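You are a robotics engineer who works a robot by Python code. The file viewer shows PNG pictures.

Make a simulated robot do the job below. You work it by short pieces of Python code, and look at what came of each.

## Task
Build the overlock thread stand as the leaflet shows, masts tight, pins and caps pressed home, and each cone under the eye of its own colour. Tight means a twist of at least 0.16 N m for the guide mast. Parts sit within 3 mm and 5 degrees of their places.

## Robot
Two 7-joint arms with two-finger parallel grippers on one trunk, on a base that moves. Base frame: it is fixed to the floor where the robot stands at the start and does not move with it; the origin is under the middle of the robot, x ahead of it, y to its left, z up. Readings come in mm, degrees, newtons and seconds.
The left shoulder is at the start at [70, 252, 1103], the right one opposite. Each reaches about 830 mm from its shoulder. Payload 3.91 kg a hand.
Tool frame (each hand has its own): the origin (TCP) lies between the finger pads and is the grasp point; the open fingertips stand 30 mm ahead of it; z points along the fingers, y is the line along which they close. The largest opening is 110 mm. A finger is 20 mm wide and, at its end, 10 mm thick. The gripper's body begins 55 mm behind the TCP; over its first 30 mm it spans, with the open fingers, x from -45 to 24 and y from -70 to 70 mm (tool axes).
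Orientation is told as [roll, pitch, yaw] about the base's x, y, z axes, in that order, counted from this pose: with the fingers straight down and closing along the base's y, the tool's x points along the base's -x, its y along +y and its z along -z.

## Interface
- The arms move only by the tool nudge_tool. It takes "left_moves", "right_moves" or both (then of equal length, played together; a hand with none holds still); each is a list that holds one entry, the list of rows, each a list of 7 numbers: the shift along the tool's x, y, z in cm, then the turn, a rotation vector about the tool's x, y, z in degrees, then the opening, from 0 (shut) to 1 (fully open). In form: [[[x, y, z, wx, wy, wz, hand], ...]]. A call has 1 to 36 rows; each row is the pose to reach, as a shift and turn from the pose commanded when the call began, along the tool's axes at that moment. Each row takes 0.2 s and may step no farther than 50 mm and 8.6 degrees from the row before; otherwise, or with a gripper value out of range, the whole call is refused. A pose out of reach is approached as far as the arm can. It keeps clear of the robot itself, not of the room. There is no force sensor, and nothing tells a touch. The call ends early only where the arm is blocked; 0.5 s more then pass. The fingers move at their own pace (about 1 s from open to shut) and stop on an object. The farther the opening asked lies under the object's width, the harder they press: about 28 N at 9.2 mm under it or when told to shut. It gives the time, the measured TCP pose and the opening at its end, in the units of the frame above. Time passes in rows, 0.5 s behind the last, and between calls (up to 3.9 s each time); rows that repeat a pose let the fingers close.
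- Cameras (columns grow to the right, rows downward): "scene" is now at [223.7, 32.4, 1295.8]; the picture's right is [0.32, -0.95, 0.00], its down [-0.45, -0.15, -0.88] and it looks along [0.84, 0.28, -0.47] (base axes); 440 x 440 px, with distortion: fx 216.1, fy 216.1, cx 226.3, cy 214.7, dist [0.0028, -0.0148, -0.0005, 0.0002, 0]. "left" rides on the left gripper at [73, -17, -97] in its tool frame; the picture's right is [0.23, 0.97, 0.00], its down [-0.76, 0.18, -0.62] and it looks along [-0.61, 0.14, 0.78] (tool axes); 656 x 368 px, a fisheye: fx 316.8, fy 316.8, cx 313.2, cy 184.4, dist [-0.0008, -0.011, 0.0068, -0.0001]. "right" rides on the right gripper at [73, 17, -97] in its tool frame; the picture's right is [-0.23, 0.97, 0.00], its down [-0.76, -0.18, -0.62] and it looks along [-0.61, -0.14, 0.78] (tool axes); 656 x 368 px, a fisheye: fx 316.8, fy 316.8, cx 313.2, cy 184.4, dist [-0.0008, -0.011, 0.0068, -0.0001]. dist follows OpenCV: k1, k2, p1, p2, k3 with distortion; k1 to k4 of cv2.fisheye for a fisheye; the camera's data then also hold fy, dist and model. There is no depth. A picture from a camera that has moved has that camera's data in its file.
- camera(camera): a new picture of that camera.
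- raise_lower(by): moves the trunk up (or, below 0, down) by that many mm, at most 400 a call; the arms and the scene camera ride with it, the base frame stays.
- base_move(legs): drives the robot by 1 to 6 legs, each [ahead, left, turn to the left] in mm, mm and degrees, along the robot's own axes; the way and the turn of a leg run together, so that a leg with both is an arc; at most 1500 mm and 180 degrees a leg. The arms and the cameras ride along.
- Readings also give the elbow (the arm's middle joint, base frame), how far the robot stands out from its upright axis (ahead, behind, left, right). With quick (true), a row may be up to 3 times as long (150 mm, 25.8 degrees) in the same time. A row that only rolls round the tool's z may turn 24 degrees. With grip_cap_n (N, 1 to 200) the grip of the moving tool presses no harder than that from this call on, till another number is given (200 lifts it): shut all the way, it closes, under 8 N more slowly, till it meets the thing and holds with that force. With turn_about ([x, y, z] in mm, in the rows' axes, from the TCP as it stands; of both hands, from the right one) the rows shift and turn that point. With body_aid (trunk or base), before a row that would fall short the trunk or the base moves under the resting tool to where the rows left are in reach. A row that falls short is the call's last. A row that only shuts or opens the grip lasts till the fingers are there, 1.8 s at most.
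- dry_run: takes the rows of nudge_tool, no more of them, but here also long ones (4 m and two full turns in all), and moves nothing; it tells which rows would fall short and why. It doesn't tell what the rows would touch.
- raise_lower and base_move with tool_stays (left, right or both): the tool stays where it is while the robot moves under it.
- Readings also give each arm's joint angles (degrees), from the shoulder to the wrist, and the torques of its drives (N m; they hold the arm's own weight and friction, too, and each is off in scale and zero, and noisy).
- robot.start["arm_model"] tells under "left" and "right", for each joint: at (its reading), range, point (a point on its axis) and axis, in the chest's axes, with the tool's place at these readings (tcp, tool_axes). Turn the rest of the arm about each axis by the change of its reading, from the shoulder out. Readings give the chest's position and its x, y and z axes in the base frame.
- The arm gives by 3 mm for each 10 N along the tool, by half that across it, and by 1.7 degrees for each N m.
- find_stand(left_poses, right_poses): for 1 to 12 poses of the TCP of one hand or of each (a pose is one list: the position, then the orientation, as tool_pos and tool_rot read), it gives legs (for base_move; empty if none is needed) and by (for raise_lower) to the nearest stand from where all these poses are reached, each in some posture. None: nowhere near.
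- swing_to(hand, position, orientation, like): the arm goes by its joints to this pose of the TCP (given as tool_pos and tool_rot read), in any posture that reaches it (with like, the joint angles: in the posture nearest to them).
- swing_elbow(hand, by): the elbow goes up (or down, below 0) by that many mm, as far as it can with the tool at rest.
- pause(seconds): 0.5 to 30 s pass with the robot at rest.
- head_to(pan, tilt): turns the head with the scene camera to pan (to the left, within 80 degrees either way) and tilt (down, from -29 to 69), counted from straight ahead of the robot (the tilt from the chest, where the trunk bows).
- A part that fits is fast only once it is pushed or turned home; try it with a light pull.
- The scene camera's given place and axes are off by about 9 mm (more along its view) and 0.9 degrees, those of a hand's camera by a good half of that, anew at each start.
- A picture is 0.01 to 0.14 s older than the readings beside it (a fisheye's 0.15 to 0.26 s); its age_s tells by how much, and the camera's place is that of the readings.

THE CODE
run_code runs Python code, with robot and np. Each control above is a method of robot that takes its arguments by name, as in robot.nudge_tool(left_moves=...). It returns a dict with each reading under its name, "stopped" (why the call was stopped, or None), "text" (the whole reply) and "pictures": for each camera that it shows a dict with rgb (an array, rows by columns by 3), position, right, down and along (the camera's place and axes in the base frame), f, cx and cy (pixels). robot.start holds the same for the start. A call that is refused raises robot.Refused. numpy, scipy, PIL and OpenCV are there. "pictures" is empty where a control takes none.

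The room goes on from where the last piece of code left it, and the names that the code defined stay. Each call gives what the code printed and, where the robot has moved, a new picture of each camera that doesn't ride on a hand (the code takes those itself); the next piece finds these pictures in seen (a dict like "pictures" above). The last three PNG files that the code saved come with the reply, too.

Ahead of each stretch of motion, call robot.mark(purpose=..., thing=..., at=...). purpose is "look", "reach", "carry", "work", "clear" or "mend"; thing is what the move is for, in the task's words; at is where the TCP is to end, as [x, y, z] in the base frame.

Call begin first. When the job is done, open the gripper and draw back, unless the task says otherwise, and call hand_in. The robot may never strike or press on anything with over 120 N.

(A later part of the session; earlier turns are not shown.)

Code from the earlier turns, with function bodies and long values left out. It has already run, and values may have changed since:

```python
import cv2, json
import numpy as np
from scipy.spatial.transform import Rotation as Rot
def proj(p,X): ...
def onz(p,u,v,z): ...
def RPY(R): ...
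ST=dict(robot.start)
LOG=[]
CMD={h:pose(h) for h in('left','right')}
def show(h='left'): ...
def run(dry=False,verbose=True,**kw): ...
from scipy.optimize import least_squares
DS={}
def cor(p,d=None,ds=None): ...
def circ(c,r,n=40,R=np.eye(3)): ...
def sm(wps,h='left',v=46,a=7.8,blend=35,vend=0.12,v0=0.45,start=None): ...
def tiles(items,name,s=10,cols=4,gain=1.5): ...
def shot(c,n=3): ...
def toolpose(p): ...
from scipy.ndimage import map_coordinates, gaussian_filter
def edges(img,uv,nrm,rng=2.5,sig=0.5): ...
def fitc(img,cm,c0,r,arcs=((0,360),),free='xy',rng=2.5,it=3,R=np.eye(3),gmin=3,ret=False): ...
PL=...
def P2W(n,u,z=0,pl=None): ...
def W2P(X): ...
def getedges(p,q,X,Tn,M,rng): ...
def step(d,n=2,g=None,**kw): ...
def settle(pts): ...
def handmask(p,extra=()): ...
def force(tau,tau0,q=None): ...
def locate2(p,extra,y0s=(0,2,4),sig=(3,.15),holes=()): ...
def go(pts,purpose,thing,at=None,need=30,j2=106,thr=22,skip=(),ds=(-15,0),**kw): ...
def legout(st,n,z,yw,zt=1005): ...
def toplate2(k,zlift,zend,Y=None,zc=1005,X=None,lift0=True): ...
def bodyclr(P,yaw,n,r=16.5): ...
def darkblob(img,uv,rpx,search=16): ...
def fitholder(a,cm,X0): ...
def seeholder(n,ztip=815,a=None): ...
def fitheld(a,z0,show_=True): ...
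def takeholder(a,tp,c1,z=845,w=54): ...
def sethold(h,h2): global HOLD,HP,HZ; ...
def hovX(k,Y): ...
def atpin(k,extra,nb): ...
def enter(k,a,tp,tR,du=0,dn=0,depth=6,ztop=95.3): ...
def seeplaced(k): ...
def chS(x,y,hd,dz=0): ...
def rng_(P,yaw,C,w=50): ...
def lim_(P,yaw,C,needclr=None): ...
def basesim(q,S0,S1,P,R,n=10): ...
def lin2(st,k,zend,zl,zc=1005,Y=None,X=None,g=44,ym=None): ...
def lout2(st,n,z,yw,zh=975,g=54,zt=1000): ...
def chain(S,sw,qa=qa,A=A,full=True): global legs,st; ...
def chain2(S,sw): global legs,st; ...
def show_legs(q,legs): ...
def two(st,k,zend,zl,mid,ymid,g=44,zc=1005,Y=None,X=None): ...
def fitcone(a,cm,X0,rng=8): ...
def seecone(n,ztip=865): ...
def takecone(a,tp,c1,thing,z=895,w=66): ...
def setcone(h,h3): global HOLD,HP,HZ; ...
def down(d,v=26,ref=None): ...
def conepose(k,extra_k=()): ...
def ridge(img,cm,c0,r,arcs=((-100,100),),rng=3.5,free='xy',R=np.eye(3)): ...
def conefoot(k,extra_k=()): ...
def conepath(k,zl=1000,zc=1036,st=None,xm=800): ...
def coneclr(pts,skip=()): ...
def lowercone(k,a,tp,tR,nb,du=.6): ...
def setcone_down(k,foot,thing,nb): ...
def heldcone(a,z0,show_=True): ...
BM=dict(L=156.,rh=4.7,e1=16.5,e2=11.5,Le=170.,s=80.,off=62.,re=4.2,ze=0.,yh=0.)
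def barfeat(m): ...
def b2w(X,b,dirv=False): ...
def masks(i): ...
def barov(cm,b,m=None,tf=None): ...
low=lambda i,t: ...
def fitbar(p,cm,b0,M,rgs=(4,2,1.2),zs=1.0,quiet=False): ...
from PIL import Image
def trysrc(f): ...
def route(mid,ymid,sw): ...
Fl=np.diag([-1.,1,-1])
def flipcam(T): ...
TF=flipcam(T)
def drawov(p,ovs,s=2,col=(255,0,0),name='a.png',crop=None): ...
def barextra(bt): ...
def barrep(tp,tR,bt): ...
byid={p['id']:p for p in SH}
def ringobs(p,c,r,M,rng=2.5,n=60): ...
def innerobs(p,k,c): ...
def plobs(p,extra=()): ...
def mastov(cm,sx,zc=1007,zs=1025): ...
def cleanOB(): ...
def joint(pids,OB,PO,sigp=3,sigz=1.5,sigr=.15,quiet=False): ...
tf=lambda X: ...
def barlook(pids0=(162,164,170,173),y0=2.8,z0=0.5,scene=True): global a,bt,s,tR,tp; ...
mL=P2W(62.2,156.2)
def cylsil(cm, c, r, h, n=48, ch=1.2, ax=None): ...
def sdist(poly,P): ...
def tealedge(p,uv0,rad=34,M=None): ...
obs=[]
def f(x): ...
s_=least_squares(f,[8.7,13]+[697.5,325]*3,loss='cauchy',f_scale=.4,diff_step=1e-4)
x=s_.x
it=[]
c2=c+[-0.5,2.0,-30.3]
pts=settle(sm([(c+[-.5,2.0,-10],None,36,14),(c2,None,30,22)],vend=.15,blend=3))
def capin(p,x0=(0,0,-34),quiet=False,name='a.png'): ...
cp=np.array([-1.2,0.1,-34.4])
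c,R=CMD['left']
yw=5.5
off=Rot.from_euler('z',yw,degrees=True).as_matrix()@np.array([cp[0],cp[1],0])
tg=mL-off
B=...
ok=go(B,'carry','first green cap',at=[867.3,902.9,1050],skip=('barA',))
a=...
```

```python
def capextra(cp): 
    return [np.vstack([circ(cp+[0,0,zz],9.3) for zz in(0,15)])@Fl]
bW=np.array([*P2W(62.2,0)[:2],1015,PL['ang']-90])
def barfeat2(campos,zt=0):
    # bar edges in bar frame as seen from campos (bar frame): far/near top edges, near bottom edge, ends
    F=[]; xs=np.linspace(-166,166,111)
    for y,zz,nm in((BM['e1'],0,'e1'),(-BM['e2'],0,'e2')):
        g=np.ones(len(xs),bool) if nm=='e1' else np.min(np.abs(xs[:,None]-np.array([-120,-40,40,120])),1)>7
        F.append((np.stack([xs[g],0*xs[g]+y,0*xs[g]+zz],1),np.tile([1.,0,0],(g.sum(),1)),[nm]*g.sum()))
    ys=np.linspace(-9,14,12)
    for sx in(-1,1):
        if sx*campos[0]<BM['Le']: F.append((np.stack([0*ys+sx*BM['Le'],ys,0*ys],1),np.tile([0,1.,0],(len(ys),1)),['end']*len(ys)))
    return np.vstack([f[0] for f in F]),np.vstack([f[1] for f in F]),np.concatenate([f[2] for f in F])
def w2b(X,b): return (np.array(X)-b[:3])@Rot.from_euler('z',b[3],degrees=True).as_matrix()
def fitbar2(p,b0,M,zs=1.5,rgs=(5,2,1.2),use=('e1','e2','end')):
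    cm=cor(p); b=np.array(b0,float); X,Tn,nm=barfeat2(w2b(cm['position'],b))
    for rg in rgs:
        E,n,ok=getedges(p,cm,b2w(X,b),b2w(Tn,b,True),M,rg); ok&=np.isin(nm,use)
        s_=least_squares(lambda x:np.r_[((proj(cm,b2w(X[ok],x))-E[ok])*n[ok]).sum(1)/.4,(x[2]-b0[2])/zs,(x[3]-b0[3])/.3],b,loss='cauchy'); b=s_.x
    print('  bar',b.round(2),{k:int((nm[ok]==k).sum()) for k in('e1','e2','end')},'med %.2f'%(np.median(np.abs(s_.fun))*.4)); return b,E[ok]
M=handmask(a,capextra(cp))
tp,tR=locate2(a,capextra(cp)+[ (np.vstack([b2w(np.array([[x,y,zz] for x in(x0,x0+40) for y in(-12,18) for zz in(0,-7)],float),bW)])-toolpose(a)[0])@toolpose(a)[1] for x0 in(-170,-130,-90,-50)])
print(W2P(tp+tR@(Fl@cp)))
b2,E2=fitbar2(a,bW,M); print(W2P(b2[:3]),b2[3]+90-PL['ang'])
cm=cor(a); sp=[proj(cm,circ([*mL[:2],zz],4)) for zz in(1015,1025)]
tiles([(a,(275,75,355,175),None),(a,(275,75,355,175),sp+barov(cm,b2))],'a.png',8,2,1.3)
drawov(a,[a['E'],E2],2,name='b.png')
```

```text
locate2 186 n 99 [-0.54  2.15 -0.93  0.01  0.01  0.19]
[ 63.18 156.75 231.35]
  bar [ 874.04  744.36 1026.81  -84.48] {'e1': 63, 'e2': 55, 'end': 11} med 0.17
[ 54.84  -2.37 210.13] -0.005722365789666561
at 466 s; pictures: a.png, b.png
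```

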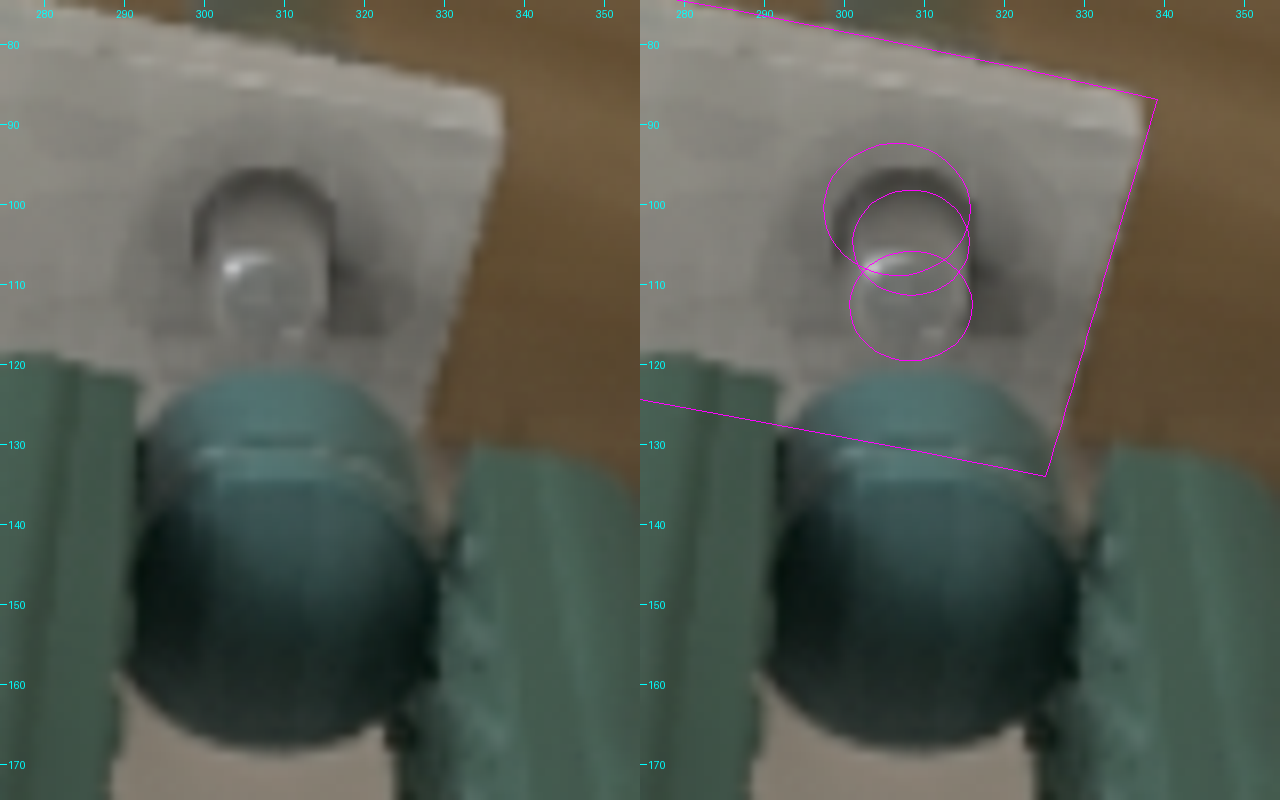

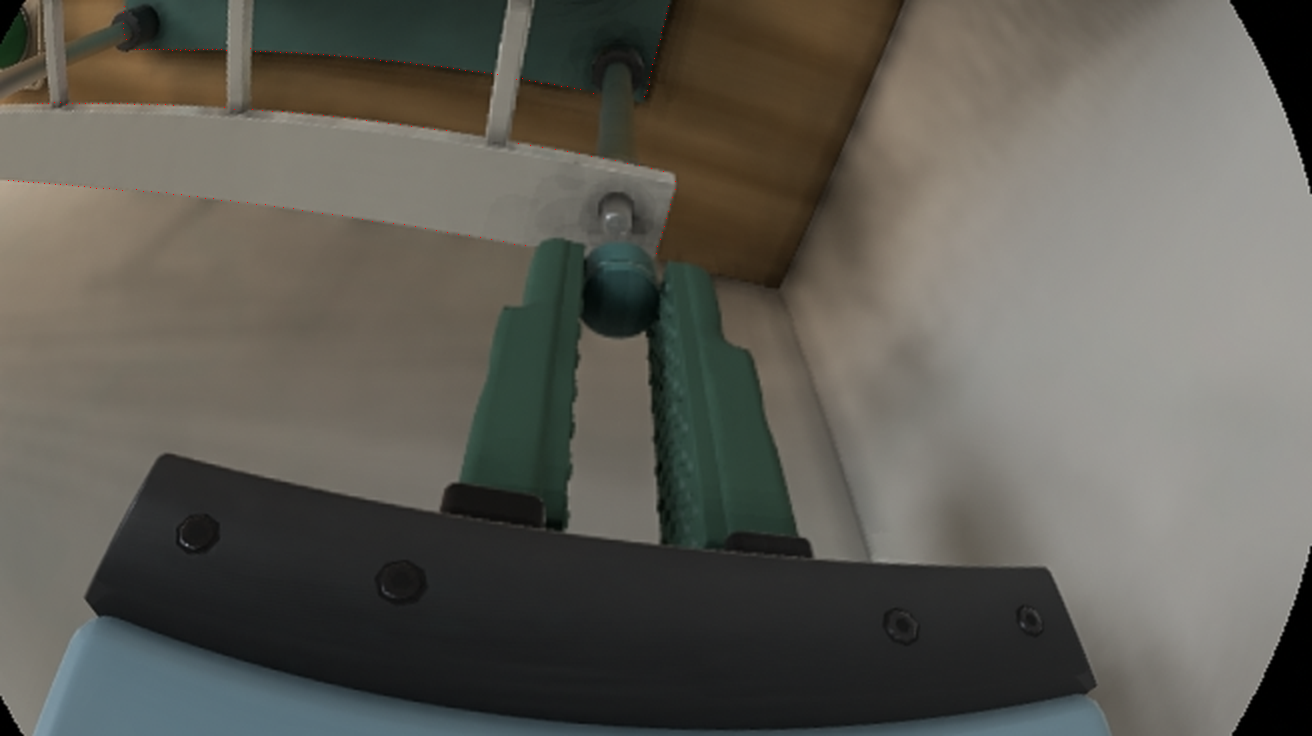

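```python
def barfeat2(campos,zt=0):
    F=[]; xs=np.linspace(-166,166,111)
    for y,zz,nm in((BM['e1'],0 if campos[1]<BM['e1'] else -6.5,'e1'),(-BM['e2'],0 if campos[1]>-BM['e2'] else -6.5,'e2')):
        g=np.ones(len(xs),bool) if nm=='e1' else np.min(np.abs(xs[:,None]-np.array([-120,-40,40,120])),1)>9
        F.append((np.stack([xs[g],0*xs[g]+y,0*xs[g]+zz],1),np.tile([1.,0,0],(g.sum(),1)),[nm]*g.sum()))
    ys=np.linspace(-9,14,12)
    for sx in(-1,1):
        if sx*campos[0]<BM['Le']: F.append((np.stack([0*ys+sx*BM['Le'],ys,0*ys],1),np.tile([0,1.,0],(len(ys),1)),['end']*len(ys)))
    return np.vstack([f[0] for f in F]),np.vstack([f[1] for f in F]),np.concatenate([f[2] for f in F])
b2,E2=fitbar2(a,bW,M,zs=.7,rgs=(2.5,1.5,1.2)); print(W2P(b2[:3]),b2[3]+90-PL['ang'],'hole',W2P(b2w(np.array([-156.,0,0]),b2)))
c_,E_,rms=fitc(a['rgb'],cm,b2w(np.array([-156.,0,0]),b2),4.65,arcs=((100,260),),free='xy',rng=1.5,ret=True); print(W2P(c_[:3]),rms)
tiles([(a,(285,80,340,135),None),(a,(285,80,340,135),sp+barov(cm,b2))],'a.png',12,2,1.0)
```

```text
bar [ 880.34  747.28 1014.86  -84.46] {'e1': 69, 'e2': 56, 'end': 11} med 0.19
[ 61.4   -0.07 198.19] 0.010717712743526953 hole [ 61.37 155.93 198.19]
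[ 61.17 155.74 198.19] 0.13327654288743873
at 466 s; pictures: a.png
```

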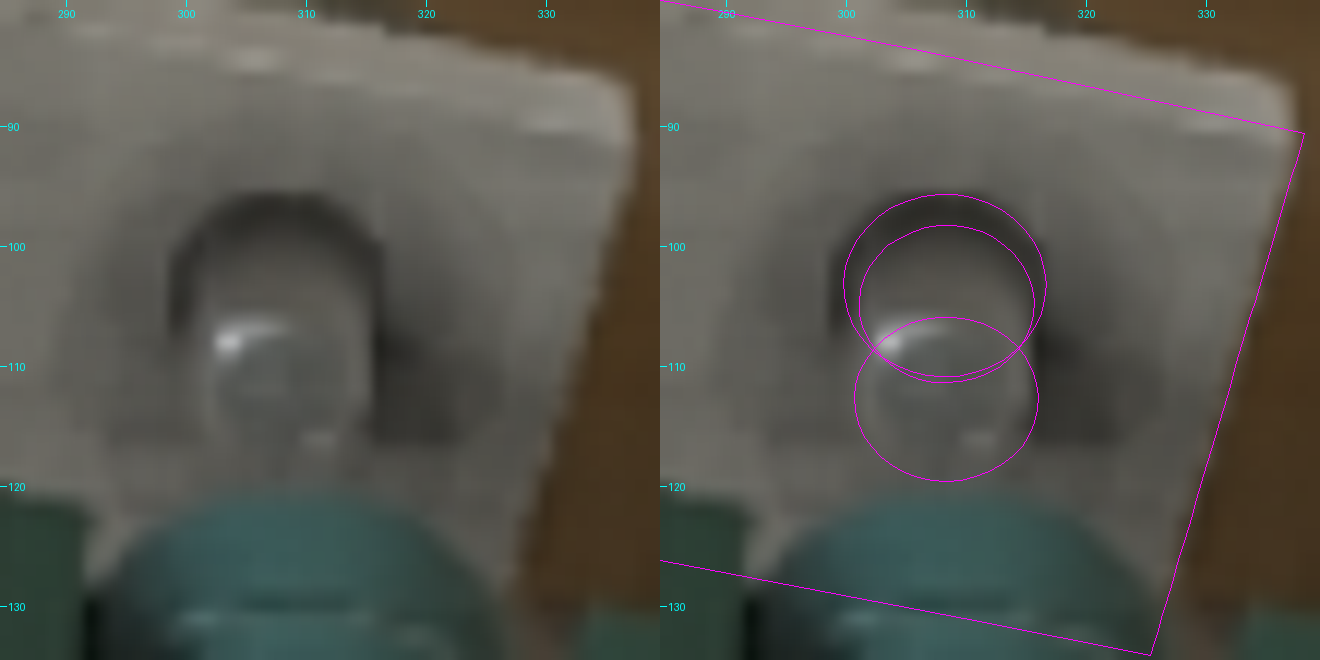

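```python
def capin2(p,x0,zs=.5,name=None):
    M=handmask(p); x=np.array(x0,float)
    for rg in(2,1.3):
        S=cylsil(TF,x,8.55,13.54); Sd=np.vstack([np.linspace(S[i],S[(i+1)%len(S)],max(1,int(np.linalg.norm(S[i]-S[(i+1)%len(S)])/1.5)),endpoint=False) for i in range(len(S))])
        t=np.roll(Sd,-1,0)-np.roll(Sd,1,0); n=np.stack([t[:,1],-t[:,0]],1); n/=np.linalg.norm(n,axis=1)[:,None]
        E,g=edges(p['rgb'],Sd,n,rg); iu=np.round(Sd).astype(int); ok=(g>4)&(M[iu[:,1],iu[:,0]]==0)
        s_=least_squares(lambda y:np.r_[sdist(cylsil(TF,y,8.55,13.54),E[ok])/.4,(y[2]-x0[2])/zs],x,loss='cauchy',diff_step=None); x=s_.x
    print('  cap in hand',x.round(2),ok.sum(),(np.median(np.abs(s_.fun))*.4).round(2)); return x
cpa=capin2(byid[185],cp); cpb=capin2(a,cp)
SPG={1:np.array([61.95,156.1]),-1:np.array([62.0,-156.2])}
def caplook(sx,cp0,name='a.png',y0s=(0,2,4)):
    global a,tp,tR,b2,cpn
    a=shot('left',5); byid[a['id']]=a; cpn=capin2(a,cp0); t0,R0=toolpose(a)
    ex=capextra(cpn); bx=[(b2w(np.array([[x,y,zz] for x in(x0,x0+42.5) for y in(-13,19) for zz in(0,-7)],float),bW)-t0)@R0 for x0 in np.arange(-170,170,42.5) if abs(x0+21+sx*156)<190]
    tp,tR=locate2(a,ex+bx,y0s=y0s); w=W2P(tp+tR@(Fl@cpn)); b2,E2=fitbar2(a,bW,handmask(a,ex),zs=.7,rgs=(2.5,1.5,1.2))
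    h=W2P(b2w(np.array([-156.*sx,0,0]),b2))
    print('  cap rim (plate)',w.round(2),'z',round(w[2]+816.68,1),'hole',h.round(2),'| off spigot by plate',(w[:2]-SPG[sx]).round(2),'cap-hole',(w[:2]-h[:2]).round(2),'rpy',np.round(RPY(tR),2))
    cm=cor(a); S=cylsil(TF,cpn,8.55,13.54); m_=P2W(*SPG[sx])
    tiles([(a,(265,85,360,185),None),(a,(265,85,360,185),[proj(cm,circ([*m_[:2],zz],4)) for zz in(1015,1025)]+barov(cm,b2)+[np.vstack([S,S[:1]])])],name,7,2,1.3)
    return w
tauC=np.array(ST['left_joint torques'])
F,e=down([-1.3,-0.3,-19.5],v=12); show()
w=caplook(1,cp)
```

```text
cap in hand [ -2.99  -0.42 -31.28] 26 0.18
  cap in hand [ -2.47  -0.28 -31.6 ] 25 0.13
  F [ 0.64 -0.14 -0.28] short by -1.7 z 1062.5 None
left t 466.6 pos [ 864.9  899.4 1062.5] rot [-0.1 -0.3  5.3] w 17.0 | meas-cmd [-0.29 -0.72  2.1 ] [-0.07 -0.31 -0.2 ] | stopped None
   q [84.5, 133.6, -106.0, 43.7, 125.3, -80.1, -16.9] elbow [588.6, 760.8, 1288.0] tau [-10.99, 6.86, 3.93, -5.27, -0.16, 0.11, 0.02]
  cap in hand [ -2.66  -0.33 -31.36] 24 0.17
  locate2 187 n 103 [ 0.31  2.02 -0.47  0.01 -0.    0.11]
  bar [ 880.36  746.96 1014.35  -84.46] {'e1': 58, 'e2': 54, 'end': 4} med 0.13
  cap rim (plate) [ 59.99 154.88 214.28] z 1031.0 hole [ 61.35 155.6  197.67] | off spigot by plate [-1.96 -1.22] cap-hole [-1.36 -0.72] rpy [-0.06 -0.24  5.44]
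at 467 s; pictures: scene, a.png
```

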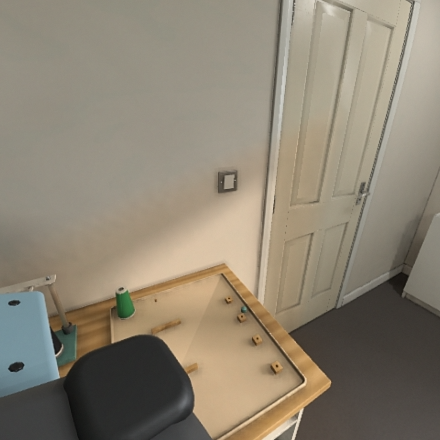

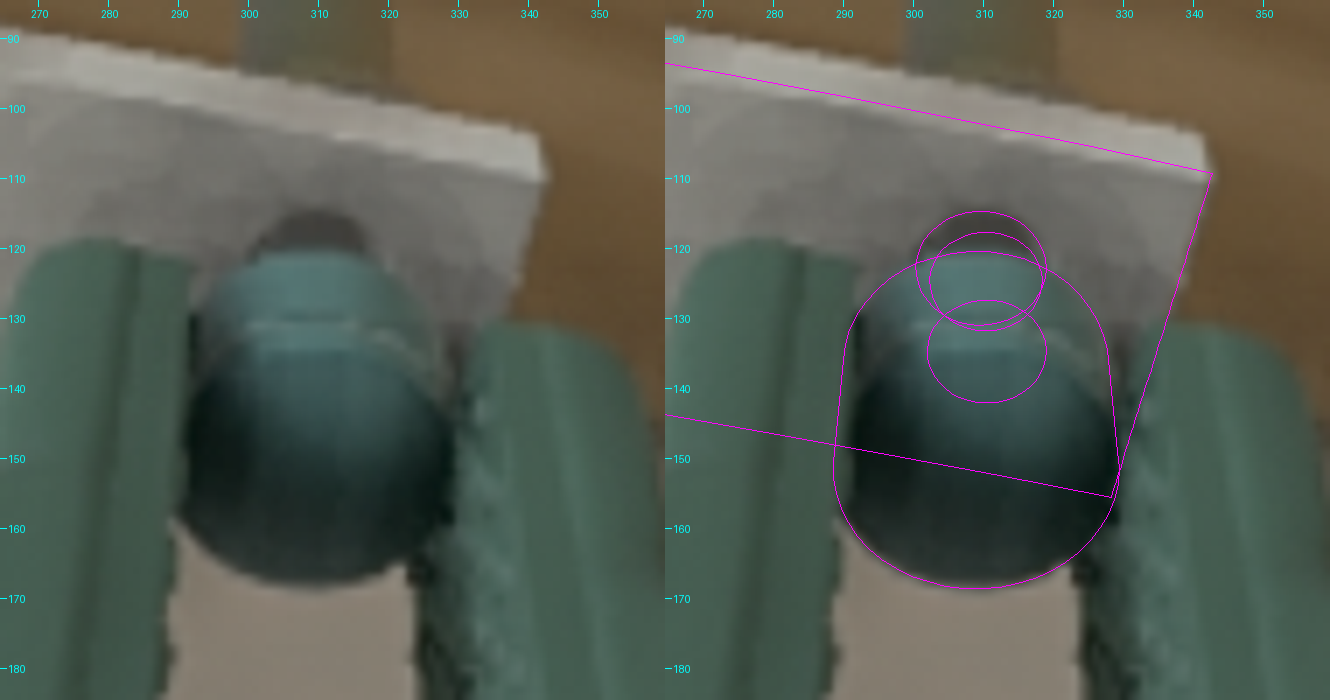

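```python
def capin2(p,x0,zs=None,name=None):
    M=handmask(p); x=np.array(x0,float)
    for rg in(2,1.3):
        S=cylsil(TF,x,8.65,13.54); Sd=np.vstack([np.linspace(S[i],S[(i+1)%len(S)],max(1,int(np.linalg.norm(S[i]-S[(i+1)%len(S)])/1.5)),endpoint=False) for i in range(len(S))])
        t=np.roll(Sd,-1,0)-np.roll(Sd,1,0); n=np.stack([t[:,1],-t[:,0]],1); n/=np.linalg.norm(n,axis=1)[:,None]
        E,g=edges(p['rgb'],Sd,n,rg); iu=np.round(Sd).astype(int); ok=(g>4)&(M[iu[:,1],iu[:,0]]==0)
        s_=least_squares(lambda y:sdist(cylsil(TF,np.r_[y[:2],x0[2]],8.65+y[2],13.54),E[ok])/.4,np.r_[x[:2],0],loss='soft_l1'); x[:2]=s_.x[:2]
    print('  cap in hand',x.round(2),'dr',s_.x[2].round(2),ok.sum(),(np.median(np.abs(s_.fun))*.4).round(2)); return x
print(capin2(byid[185],cp),capin2(a,cp))
robot.mark(purpose='work',thing='first green cap',at=[867,902,1049])
tauC=np.array(ST['left_joint torques'])
F,e=down([0.1,0.55,-8.0],v=5); show()
w=caplook(1,cp)
```

```text
cap in hand [ -1.11  -0.07 -34.4 ] dr 0.21 26 0.22
  cap in hand [ -0.81   0.08 -34.4 ] dr 0.22 27 0.17
[ -1.11  -0.07 -34.4 ] [ -0.81   0.08 -34.4 ]
  F [-0.31  0.99 -0.8 ] short by 1.3 z 1055.8 None
left t 467.5 pos [ 865.6  900.4 1055.8] rot [-0.2 -0.2  5.2] w 17.0 | meas-cmd [ 0.31 -0.27  3.4 ] [-0.18 -0.22 -0.3 ] | stopped None
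   q [85.6, 133.4, -106.8, 43.6, 124.8, -79.6, -16.9] elbow [590.3, 764.9, 1283.6] tau [-11.27, 7.15, 3.49, -5.29, -0.4, 0.14, 0.09]
  cap in hand [ -0.8    0.17 -34.4 ] dr 0.23 23 0.2
  locate2 188 n 98 [-0.14  2.52  2.12 -0.01 -0.01  0.17]
  bar [ 880.4   747.03 1015.93  -84.4 ] {'e1': 56, 'e2': 54, 'end': 3} med 0.16
  cap rim (plate) [ 61.84 156.52 206.13] z 1022.8 hole [ 61.24 155.66 199.25] | off spigot by plate [-0.11  0.42] cap-hole [0.6  0.85] rpy [-0.19 -0.19  5.46]
at 468 s; pictures: scene, a.png
```

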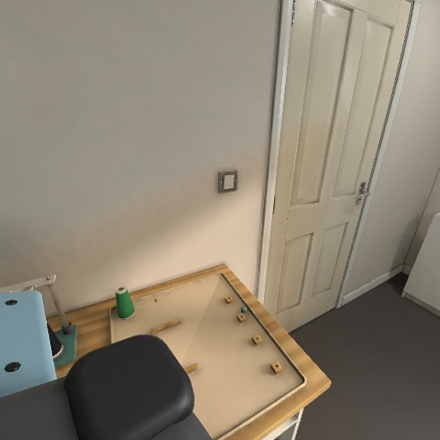

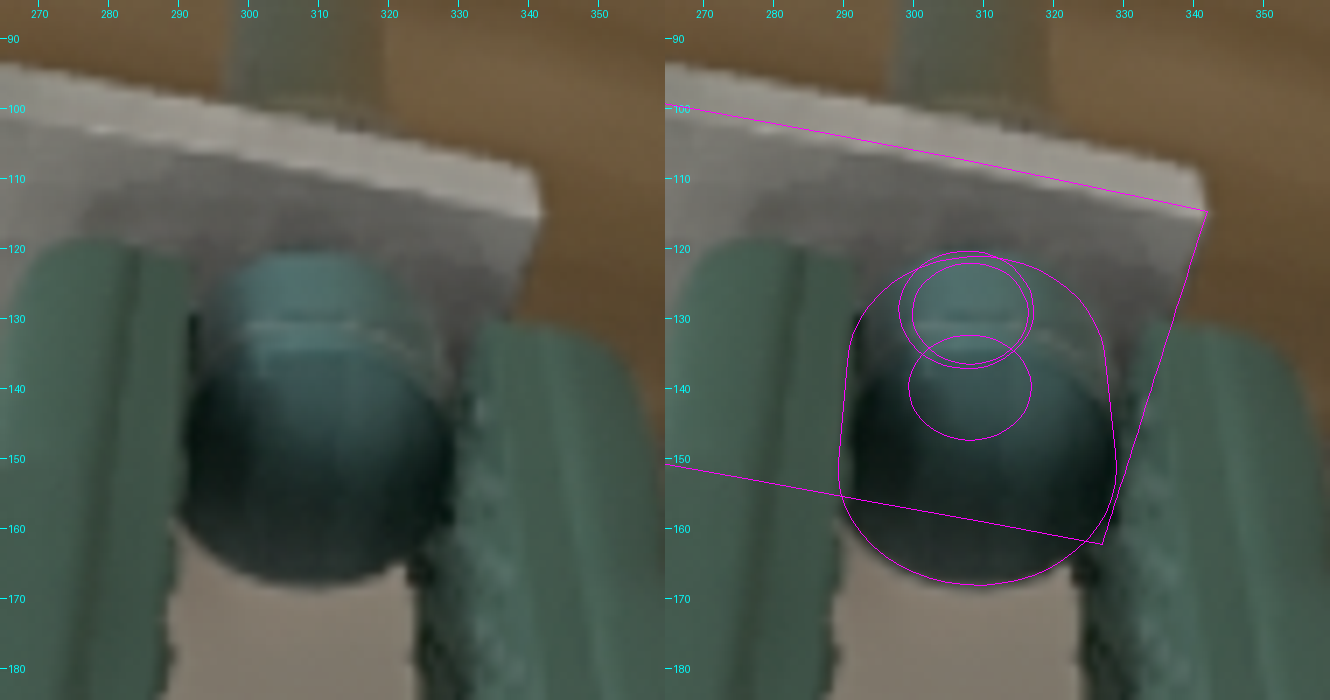

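```python
F,e=down([0,0,-13.0],v=5); show(); print(force(ST['left_joint torques'],tauC))
w=caplook(1,cp)
```

```text
F [ -3.22   0.72 -19.  ] short by 6.6 z 1049.4 None
left t 468.6 pos [ 866.8  899.4 1049.4] rot [ 0.2 -0.5  5.6] w 17.2 | meas-cmd [ 1.51 -1.27 10.  ] [ 0.25 -0.48  0.1 ] | stopped None
   q [86.2, 133.3, -107.3, 44.0, 124.2, -78.6, -16.4] elbow [591.8, 765.4, 1276.7] tau [-6.59, 4.64, -0.7, -2.22, -0.75, -0.43, 0.06]
[ -3.51   1.71 -19.82]
  cap in hand [ -0.81   0.22 -34.4 ] dr 0.25 23 0.2
  locate2 189 n 98 [-0.79  1.64  0.01  0.    0.02  0.06]
  bar [ 880.44  744.51 1015.46  -84.44] {'e1': 51, 'e2': 52, 'end': 0} med 0.17
  cap rim (plate) [ 61.78 155.43 199.22] z 1015.9 hole [ 61.14 153.16 198.78] | off spigot by plate [-0.17 -0.67] cap-hole [0.63 2.27] rpy [ 0.3  -0.49  5.62]
at 469 s; pictures: scene, a.png
```

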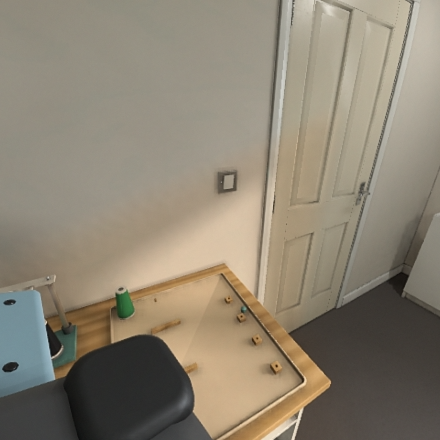

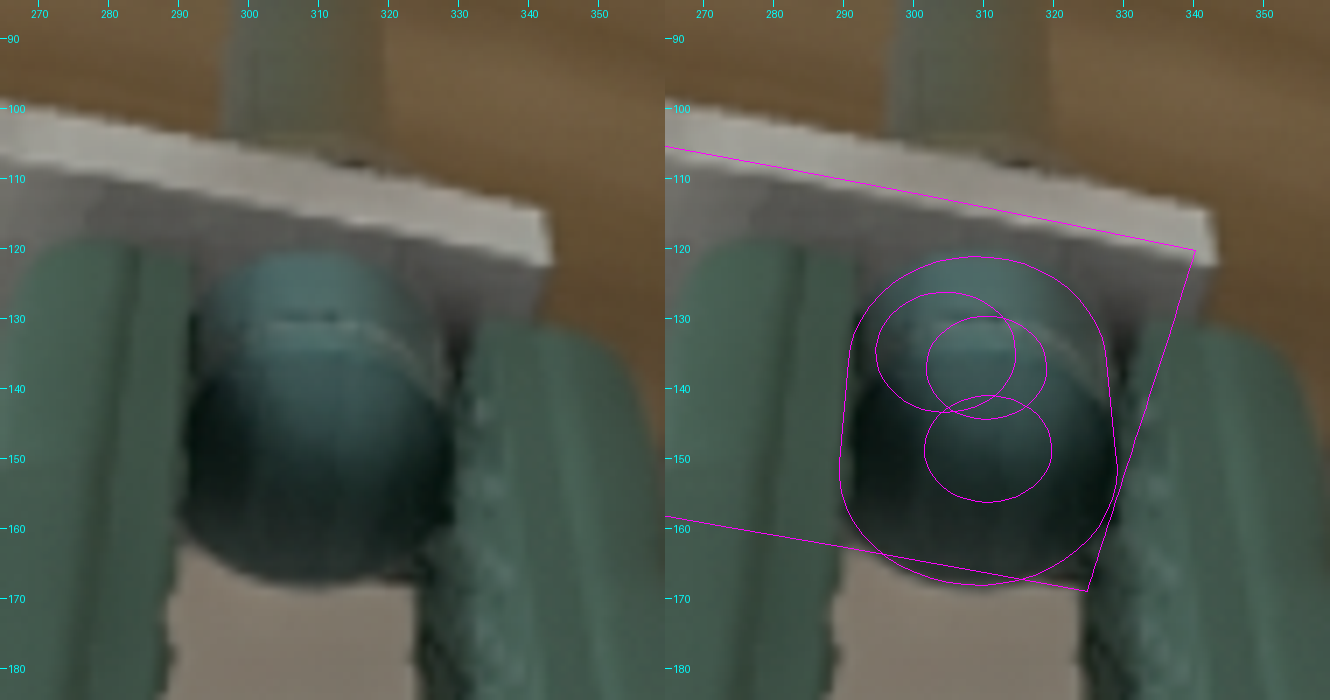

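```python
r=step([0,0,-2.2],1); print(force(ST['left_joint torques'],tauC))
w=caplook(1,cp,name='b.png')
r=step([0,0,13.5],3); print(force(ST['left_joint torques'],tauC))
w=caplook(1,cp)
```

```text
left t 469.1 pos [ 865.9  899.9 1048.9] rot [ 0.3 -0.5  5.7] w 17.3 | meas-cmd [ 0.61 -0.77 11.7 ] [ 0.35 -0.47  0.2 ] | stopped None
   q [86.4, 133.3, -107.4, 44.1, 124.1, -78.4, -16.4] elbow [591.8, 765.4, 1276.7] tau [-6.92, 3.87, -0.22, -2.42, -0.52, -0.34, 0.06]
[ -2.42   0.84 -18.32]
  cap in hand [ -0.64   0.23 -34.4 ] dr 0.29 23 0.13
  locate2 190 n 99 [-0.51  2.56  1.56  0.02 -0.   -0.02]
  bar [ 879.88  746.6  1016.65  -84.35] {'e1': 52, 'e2': 53, 'end': 1} med 0.10
  cap rim (plate) [ 61.67 156.42 199.7 ] z 1016.4 hole [ 60.56 155.29 199.97] | off spigot by plate [-0.28  0.32] cap-hole [1.11 1.13] rpy [ 0.3  -0.5   5.59]
left t 470.0 pos [ 865.9  899.8 1054.2] rot [ 0.  -0.2  5.5] w 17.0 | meas-cmd [ 0.61 -0.87  3.5 ] [ 0.02 -0.2   0.  ] | stopped None
   q [85.9, 133.3, -106.6, 43.7, 124.1, -79.5, -16.6] elbow [593.1, 761.5, 1280.8] tau [-11.98, 7.45, 3.82, -5.79, -0.46, 0.17, 0.04]
[-0.14  1.24  1.36]
  cap in hand [  0.33   0.42 -34.4 ] dr 0.36 18 0.13
  locate2 191 n 102 [-0.54  3.07 -2.95  0.05  0.01  0.01]
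  bar [ 879.65  747.28 1016.19  -84.41] {'e1': 51, 'e2': 53, 'end': 2} med 0.18
  cap rim (plate) [ 62.84 157.18 200.23] z 1016.9 hole [ 60.54 155.99 199.51] | off spigot by plate [0.89 1.08] cap-hole [2.3  1.19] rpy [ 0.09 -0.15  5.47]
at 470 s; pictures: scene, b.png, a.png
```

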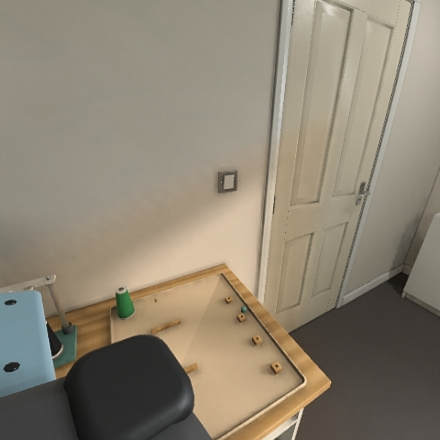

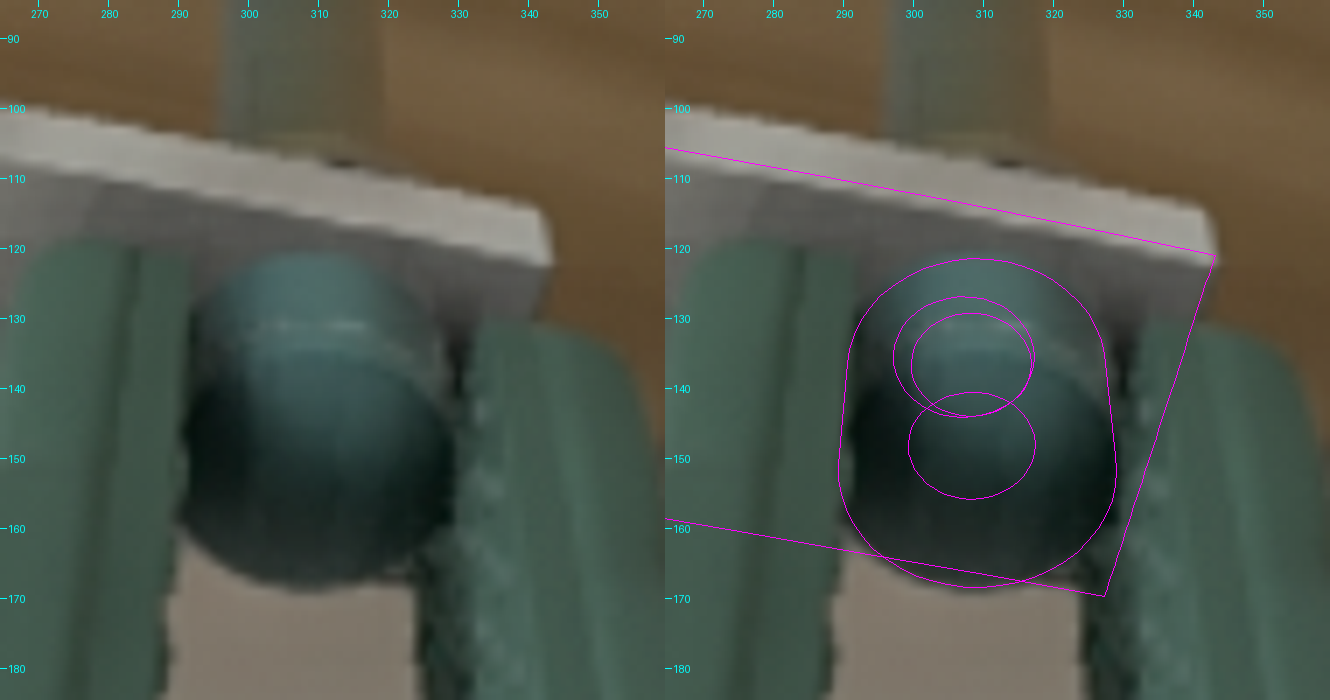

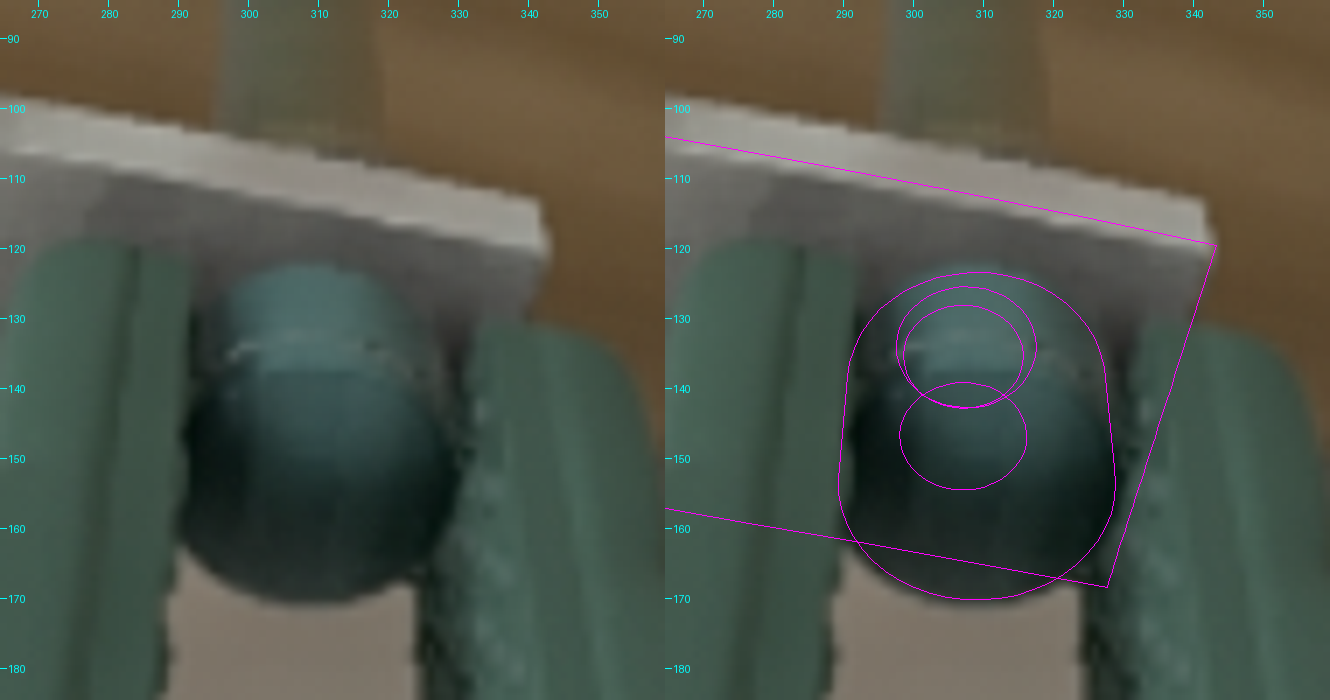

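```python
pN=shot('left',5); byid[pN['id']]=pN
def g8(p): return cv2.cvtColor(np.clip(p['rgb'],0,255).astype(np.uint8),cv2.COLOR_RGB2GRAY).astype(np.float32)
def shift(p1,p2,box,mx=10):
    A=g8(p1); B=g8(p2); t=A[box[1]:box[3],box[0]:box[2]]; y0=max(box[1]-mx,0); x0=max(box[0]-mx,0)
    S=cv2.matchTemplate(B[y0:box[3]+mx,x0:box[2]+mx],t,cv2.TM_CCOEFF_NORMED); j,i=np.unravel_index(S.argmax(),S.shape)
    sub=lambda a_,b_,c_:0.5*(a_-c_)/(a_-2*b_+c_)
    dx=i+(sub(S[j,i-1],S[j,i],S[j,i+1]) if 0<i<S.shape[1]-1 else 0)+x0-box[0]; dy=j+(sub(S[j-1,i],S[j,i],S[j+1,i]) if 0<j<S.shape[0]-1 else 0)+y0-box[1]
    return round(float(dx),2),round(float(dy),2),round(float(S.max()),3)
drawov(pN,[],2,name='a.png')
for nm,box in dict(tablecorner=(375,135,415,175),platecorner=(312,40,340,66),mastfoot=(292,25,325,55),barcorner=(325,108,350,128),mastRfoot=(50,8,80,35),arm1=(215,85,245,110)).items():
    print(nm,[shift(byid[190],byid[k],box) for k in(188,189,191,pN['id'])])
im=np.dstack([g8(byid[190]),g8(pN),g8(pN)]); im=np.clip(255*(im/255)**.75,0,255).astype(np.uint8)
Image.fromarray(im[:200,20:470]).resize((1350,600),Image.BICUBIC).save('b.png')
```

```text
tablecorner [(-0.32, -1.24, 0.994), (0.55, 0.24, 0.993), (0.1, 1.15, 0.997), (0.09, 1.13, 0.997)]
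platecorner [(1.17, -0.38, 0.985), (1.04, 0.08, 0.988), (-0.05, 1.09, 0.988), (-0.07, 1.08, 0.988)]
mastfoot [(1.17, -0.11, 0.958), (0.97, 0.18, 0.95), (-0.14, 1.13, 0.949), (-0.15, 1.12, 0.949)]
barcorner [(-1.42, -5.79, 0.959), (0.21, -0.1, 0.995), (-0.22, -1.12, 0.984), (-0.23, -1.12, 0.984)]
mastRfoot [(9.4, 0.29, 0.888), (1.09, -0.19, 0.987), (1.58, 1.41, 0.957), (1.58, 1.41, 0.957)]
arm1 [(3.72, -5.67, 0.922), (0.15, -0.2, 0.965), (0.1, -1.3, 0.974), (0.1, -1.29, 0.975)]
at 470 s; pictures: a.png, b.png
```

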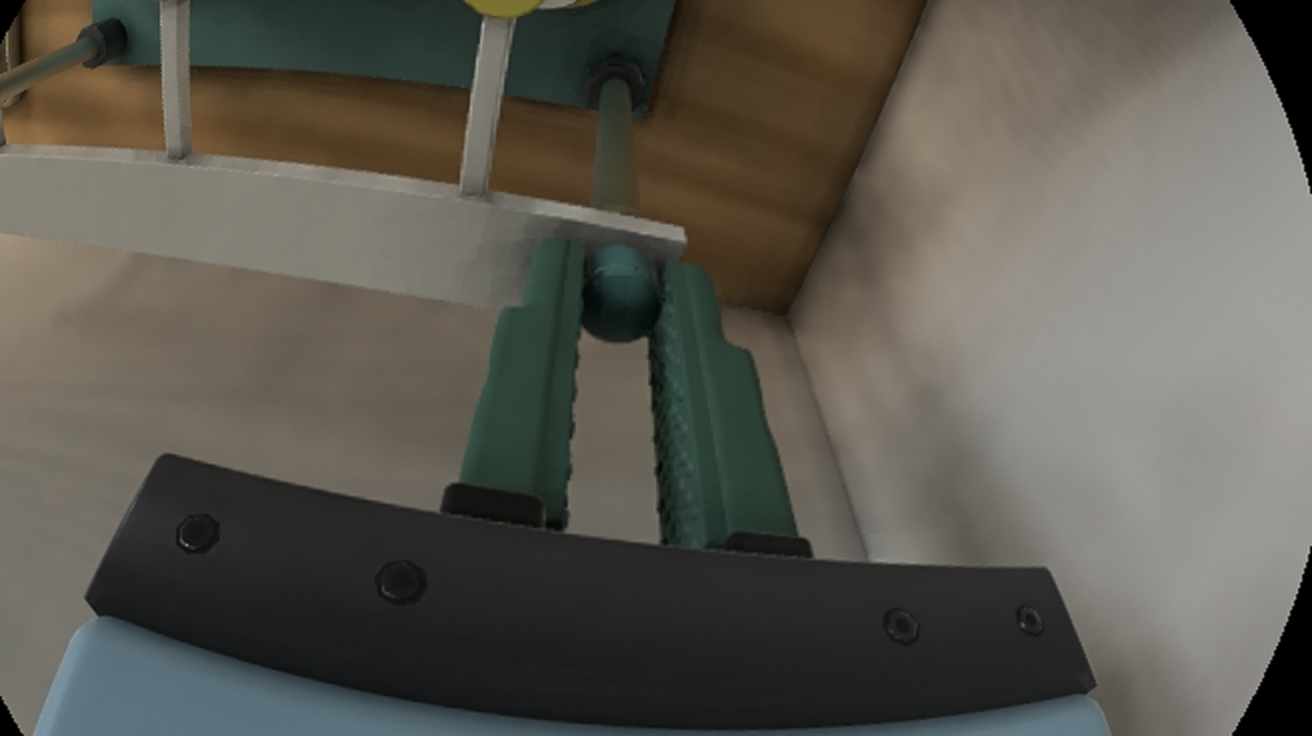

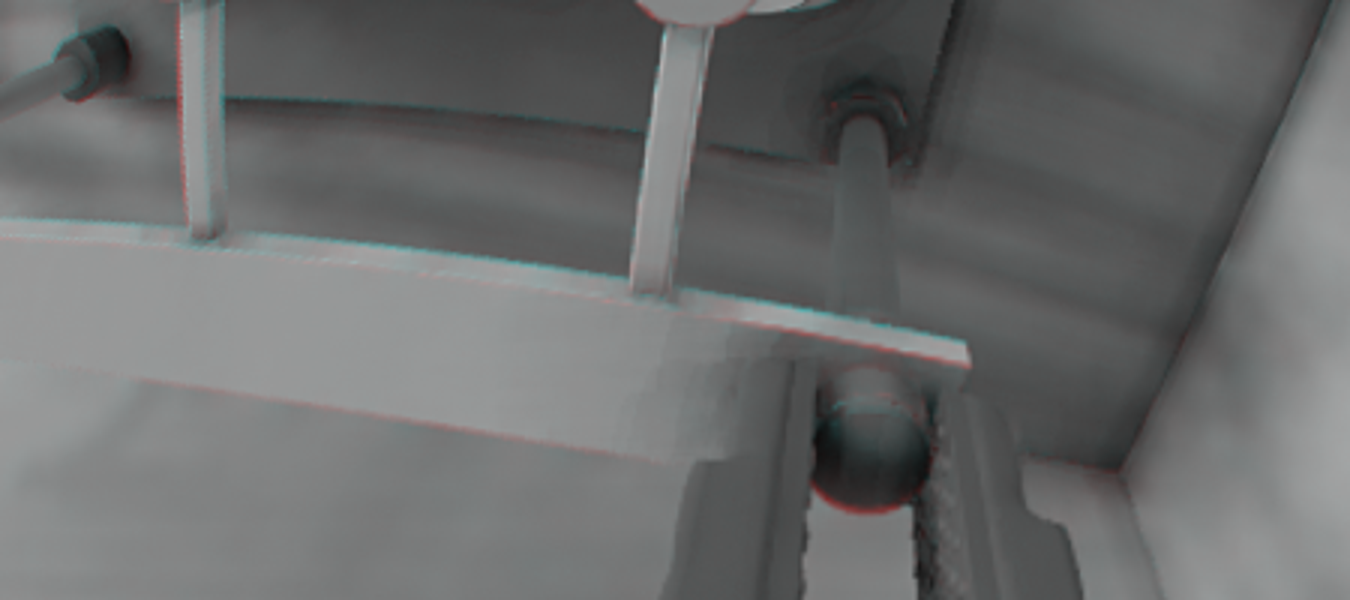

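```python
import re
print(len(LOG)); print(LOG[-1][:1500])
def parse(t):
    m=re.search(r'time[^0-9]*([0-9.]+)',t); return m.group(1) if m else None
```

```text
223
time: 470.0
left_tool_pos: [865.9, 899.8, 1054.2]
left_tool_rot: [0.0, -0.2, 5.5]
left_width: 17.0
left_joint angles: [85.9, 133.3, -106.6, 43.7, 124.1, -79.5, -16.6]
left_joint torques: [-11.98, 7.45, 3.82, -5.79, -0.46, 0.17, 0.04]
left_elbow: [593.1, 761.5, 1280.8]
right_tool_pos: [10.2, 54.9, 1198.9]
right_tool_rot: [0.2, -0.3, -72.8]
right_width: 109.9
right_joint angles: [112.6, 54.4, -60.7, 123.9, -67.5, 115.1, -104.8]
right_joint torques: [13.21, 0.28, 5.73, -1.4, 0.07, -0.03, -0.05]
right_elbow: [-264.5, 71.7, 1249.0]
left joints allow a turn about the tool's z of: [160.0, -200.0]
trunk travel left (down, up): [-468.0, 46.0]
robot x, y, heading: [148.0, 460.1, -73.2]
stands out: [392.0, 280.0, 863.0, 581.0]
chest position: [152.0, 442.2, 1219.1]
chest axes: [[0.2797, -0.9118, -0.3006], [0.9561, 0.2932, 0.0003], [0.0879, -0.2875, 0.9538]]
head pan, tilt: [47.9, 22.1]
at 470 s; pictures: none, as the robot has not moved
```

```python
def pl(t):
    d={}
    for ln in t.split('\n'):
        if ': ' in ln:
            k,v=ln.split(': ',1)
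            try: d[k]=eval(v)
            except: pass
    return d
L=[pl(t) for t in LOG]
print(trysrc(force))
prev=None
for i,d in enumerate(L):
    if 'left_tool_pos' not in d: continue
    p=d['left_tool_pos']
    if 100<d['time']<260 and p[1]>580 and p[0]<845 and p[2]<960:
        print(i,d['time'],p,d['left_width'],d['left_joint torques'][:4])
```

```text
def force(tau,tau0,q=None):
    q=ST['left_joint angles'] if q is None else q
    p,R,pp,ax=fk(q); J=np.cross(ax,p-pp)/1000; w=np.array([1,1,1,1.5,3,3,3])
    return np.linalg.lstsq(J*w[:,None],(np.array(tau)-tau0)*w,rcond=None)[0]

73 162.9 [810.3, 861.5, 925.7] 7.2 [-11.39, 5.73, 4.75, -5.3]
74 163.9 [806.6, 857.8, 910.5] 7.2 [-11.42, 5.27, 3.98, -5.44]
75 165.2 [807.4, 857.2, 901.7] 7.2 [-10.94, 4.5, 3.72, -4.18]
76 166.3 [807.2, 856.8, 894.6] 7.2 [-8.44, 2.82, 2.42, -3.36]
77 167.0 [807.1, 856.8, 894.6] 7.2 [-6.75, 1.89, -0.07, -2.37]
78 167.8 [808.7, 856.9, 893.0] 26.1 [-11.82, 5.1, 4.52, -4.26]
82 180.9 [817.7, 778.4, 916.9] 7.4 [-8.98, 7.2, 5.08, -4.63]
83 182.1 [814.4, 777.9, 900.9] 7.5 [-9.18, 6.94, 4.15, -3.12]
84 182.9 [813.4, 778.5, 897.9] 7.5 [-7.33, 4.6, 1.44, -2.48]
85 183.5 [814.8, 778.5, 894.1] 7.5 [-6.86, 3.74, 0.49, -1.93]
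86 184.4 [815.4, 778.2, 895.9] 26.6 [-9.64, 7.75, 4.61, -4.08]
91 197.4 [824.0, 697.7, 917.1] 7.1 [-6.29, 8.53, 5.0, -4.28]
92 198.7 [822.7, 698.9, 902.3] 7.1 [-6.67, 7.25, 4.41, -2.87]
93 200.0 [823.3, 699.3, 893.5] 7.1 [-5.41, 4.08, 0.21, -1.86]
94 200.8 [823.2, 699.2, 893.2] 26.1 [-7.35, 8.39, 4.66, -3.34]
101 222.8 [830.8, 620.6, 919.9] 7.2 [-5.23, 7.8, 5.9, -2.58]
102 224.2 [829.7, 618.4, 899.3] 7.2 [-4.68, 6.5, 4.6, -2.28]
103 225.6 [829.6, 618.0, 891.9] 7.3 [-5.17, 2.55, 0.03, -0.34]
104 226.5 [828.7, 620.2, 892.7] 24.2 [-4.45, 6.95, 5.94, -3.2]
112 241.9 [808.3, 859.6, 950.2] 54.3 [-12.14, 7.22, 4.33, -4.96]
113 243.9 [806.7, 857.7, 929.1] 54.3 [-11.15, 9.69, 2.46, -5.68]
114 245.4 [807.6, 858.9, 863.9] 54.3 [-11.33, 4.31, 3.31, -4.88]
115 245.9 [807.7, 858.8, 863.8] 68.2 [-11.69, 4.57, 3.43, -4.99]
at 470 s; pictures: none, as the robot has not moved
```

```python
def mkgauge(pref,feats):
    cm=cor(pref); o=[]
    for (u,v,hw,hh),zz in feats: o.append(((u-hw,v-hh,u+hw,v+hh),onz(cm,u,v,zz)))
    return pref,o
def gauge(G,p,quiet=False):
    pref,o=G; cm=cor(pref); X=np.array([x for _,x in o]); uv0=proj(cm,X); S=np.array([shift(pref,p,b,14) for b,_ in o]); g=S[:,2]>.85
    tp0,_=toolpose(pref); ds0=DS.get(pref['id'],np.zeros(6))
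    def cam(d):
        Rm=Rot.from_rotvec(np.radians(d[3:])).as_matrix(); q=dict(cm); pv=tp0-[0,0,34]; q['position']=pv+Rm@(cm['position']-pv)+d[:3]
        for k in('right','down','along'): q[k]=Rm@np.array(cm[k])
        return q
    s_=least_squares(lambda d:np.r_[((proj(cam(d),X[g])-uv0[g])-S[g,:2]).ravel()/.2,d/[9,9,9,1,1,1]],np.zeros(6),loss='soft_l1')
    if not quiet: print('  gauge',p['id'],s_.x.round(2),'n',g.sum(),'res %.2f'%(np.median(np.abs(s_.fun[:-6]))*.2))
    return s_.x
G=mkgauge(byid[190],[((395,157,18,18),800.5),((325,55,12,11),812),((308,39,15,14),826),((338,117,11,9),1012),((238,96,13,10),1012),((89,76,13,10),1012),((51,21,13,12),826),((245,9,16,8),1014)])
for k in(187,188,189,191): gauge(G,byid[k])
capsh=lambda p: shift(byid[190],p,(296,158,322,174),6)
print([capsh(byid[k]) for k in(187,188,189,191)])
robot.mark(purpose='work',thing='first green cap',at=[866,902,1048.5])
for dz in(-4.5,-2.5,-2.5):
    r=step([0,0,dz],1,verbose=False); p=shot('left',3); byid[p['id']]=p
    print('cmd',CMD['left'][0][2].round(1),'z',ST['left_tool_pos'][2],'F',force(ST['left_joint torques'],tauC).round(1),'cap',capsh(p)); gauge(G,p)
```

```text
gauge 187 [-0.31 -1.2  14.06 -0.39  0.25 -0.1 ] n 6 res 0.17
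  gauge 188 [-0.48 -0.08  7.42 -0.45  0.2   0.01] n 8 res 0.11
  gauge 189 [-0.02 -0.05  0.16 -0.25 -0.03 -0.05] n 8 res 0.05
  gauge 191 [ 0.25  0.19  0.79 -0.18  0.46 -0.05] n 8 res 0.04
[(-1.38, -0.54, 0.98), (-1.41, -0.53, 0.979), (0.38, -0.24, 0.995), (-1.05, 2.02, 0.987)]
cmd 1046.2 z 1050.2 F [-0.4  0.5 -0.6] cap (-1.03, 2.01, 0.986)
  gauge 193 [-0.05  0.2   1.85 -0.13  0.44 -0.01] n 8 res 0.13
cmd 1043.7 z 1048.2 F [-1.1  0.5 -4.5] cap (-0.49, 2.14, 0.99)
  gauge 194 [-0.03  0.14 -1.04 -0.13  0.42  0.01] n 8 res 0.05
cmd 1041.2 z 1048.2 F [ -2.2   2.7 -13.2] cap (-0.54, 2.02, 0.989)
  gauge 195 [ 0.08 -0.24 -0.97 -0.14  0.25 -0.01] n 8 res 0.07
at 472 s; pictures: scene
```

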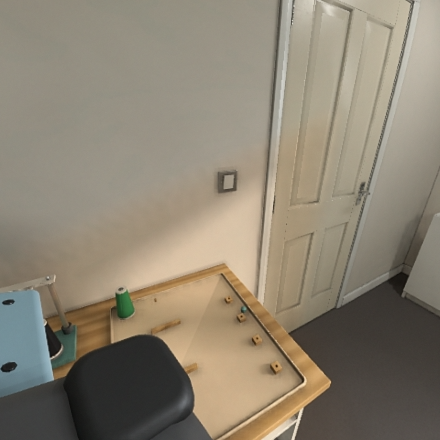

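```python
for dz in(-2.2,-2.0):
    r=step([0,0,dz],1,verbose=False); p=shot('left',3); byid[p['id']]=p
    print('cmd',CMD['left'][0][2].round(1),'z',ST['left_tool_pos'][2],'w',ST['left_width'],'F',force(ST['left_joint torques'],tauC).round(1),'cap',capsh(p),p['age_s']); gauge(G,p)
tiles([(byid[k],(280,100,350,180),None) for k in(188,190,191,193,195,p['id'])],'a.png',6,3,1.5)
```

```text
cmd 1039.0 z 1048.2 w 17.0 F [ -1.4   2.3 -16.8] cap (-0.55, 2.02, 0.989) 0.21
  gauge 196 [ 0.11 -0.21 -1.04 -0.09  0.13  0.03] n 8 res 0.06
cmd 1037.0 z 1048.2 w 17.0 F [ -5.    0.5 -18.1] cap (-0.5, 2.1, 0.989) 0.193
  gauge 197 [ 0.1  -0.22 -0.98 -0.08  0.12  0.06] n 8 res 0.08
at 472 s; pictures: scene, a.png
```

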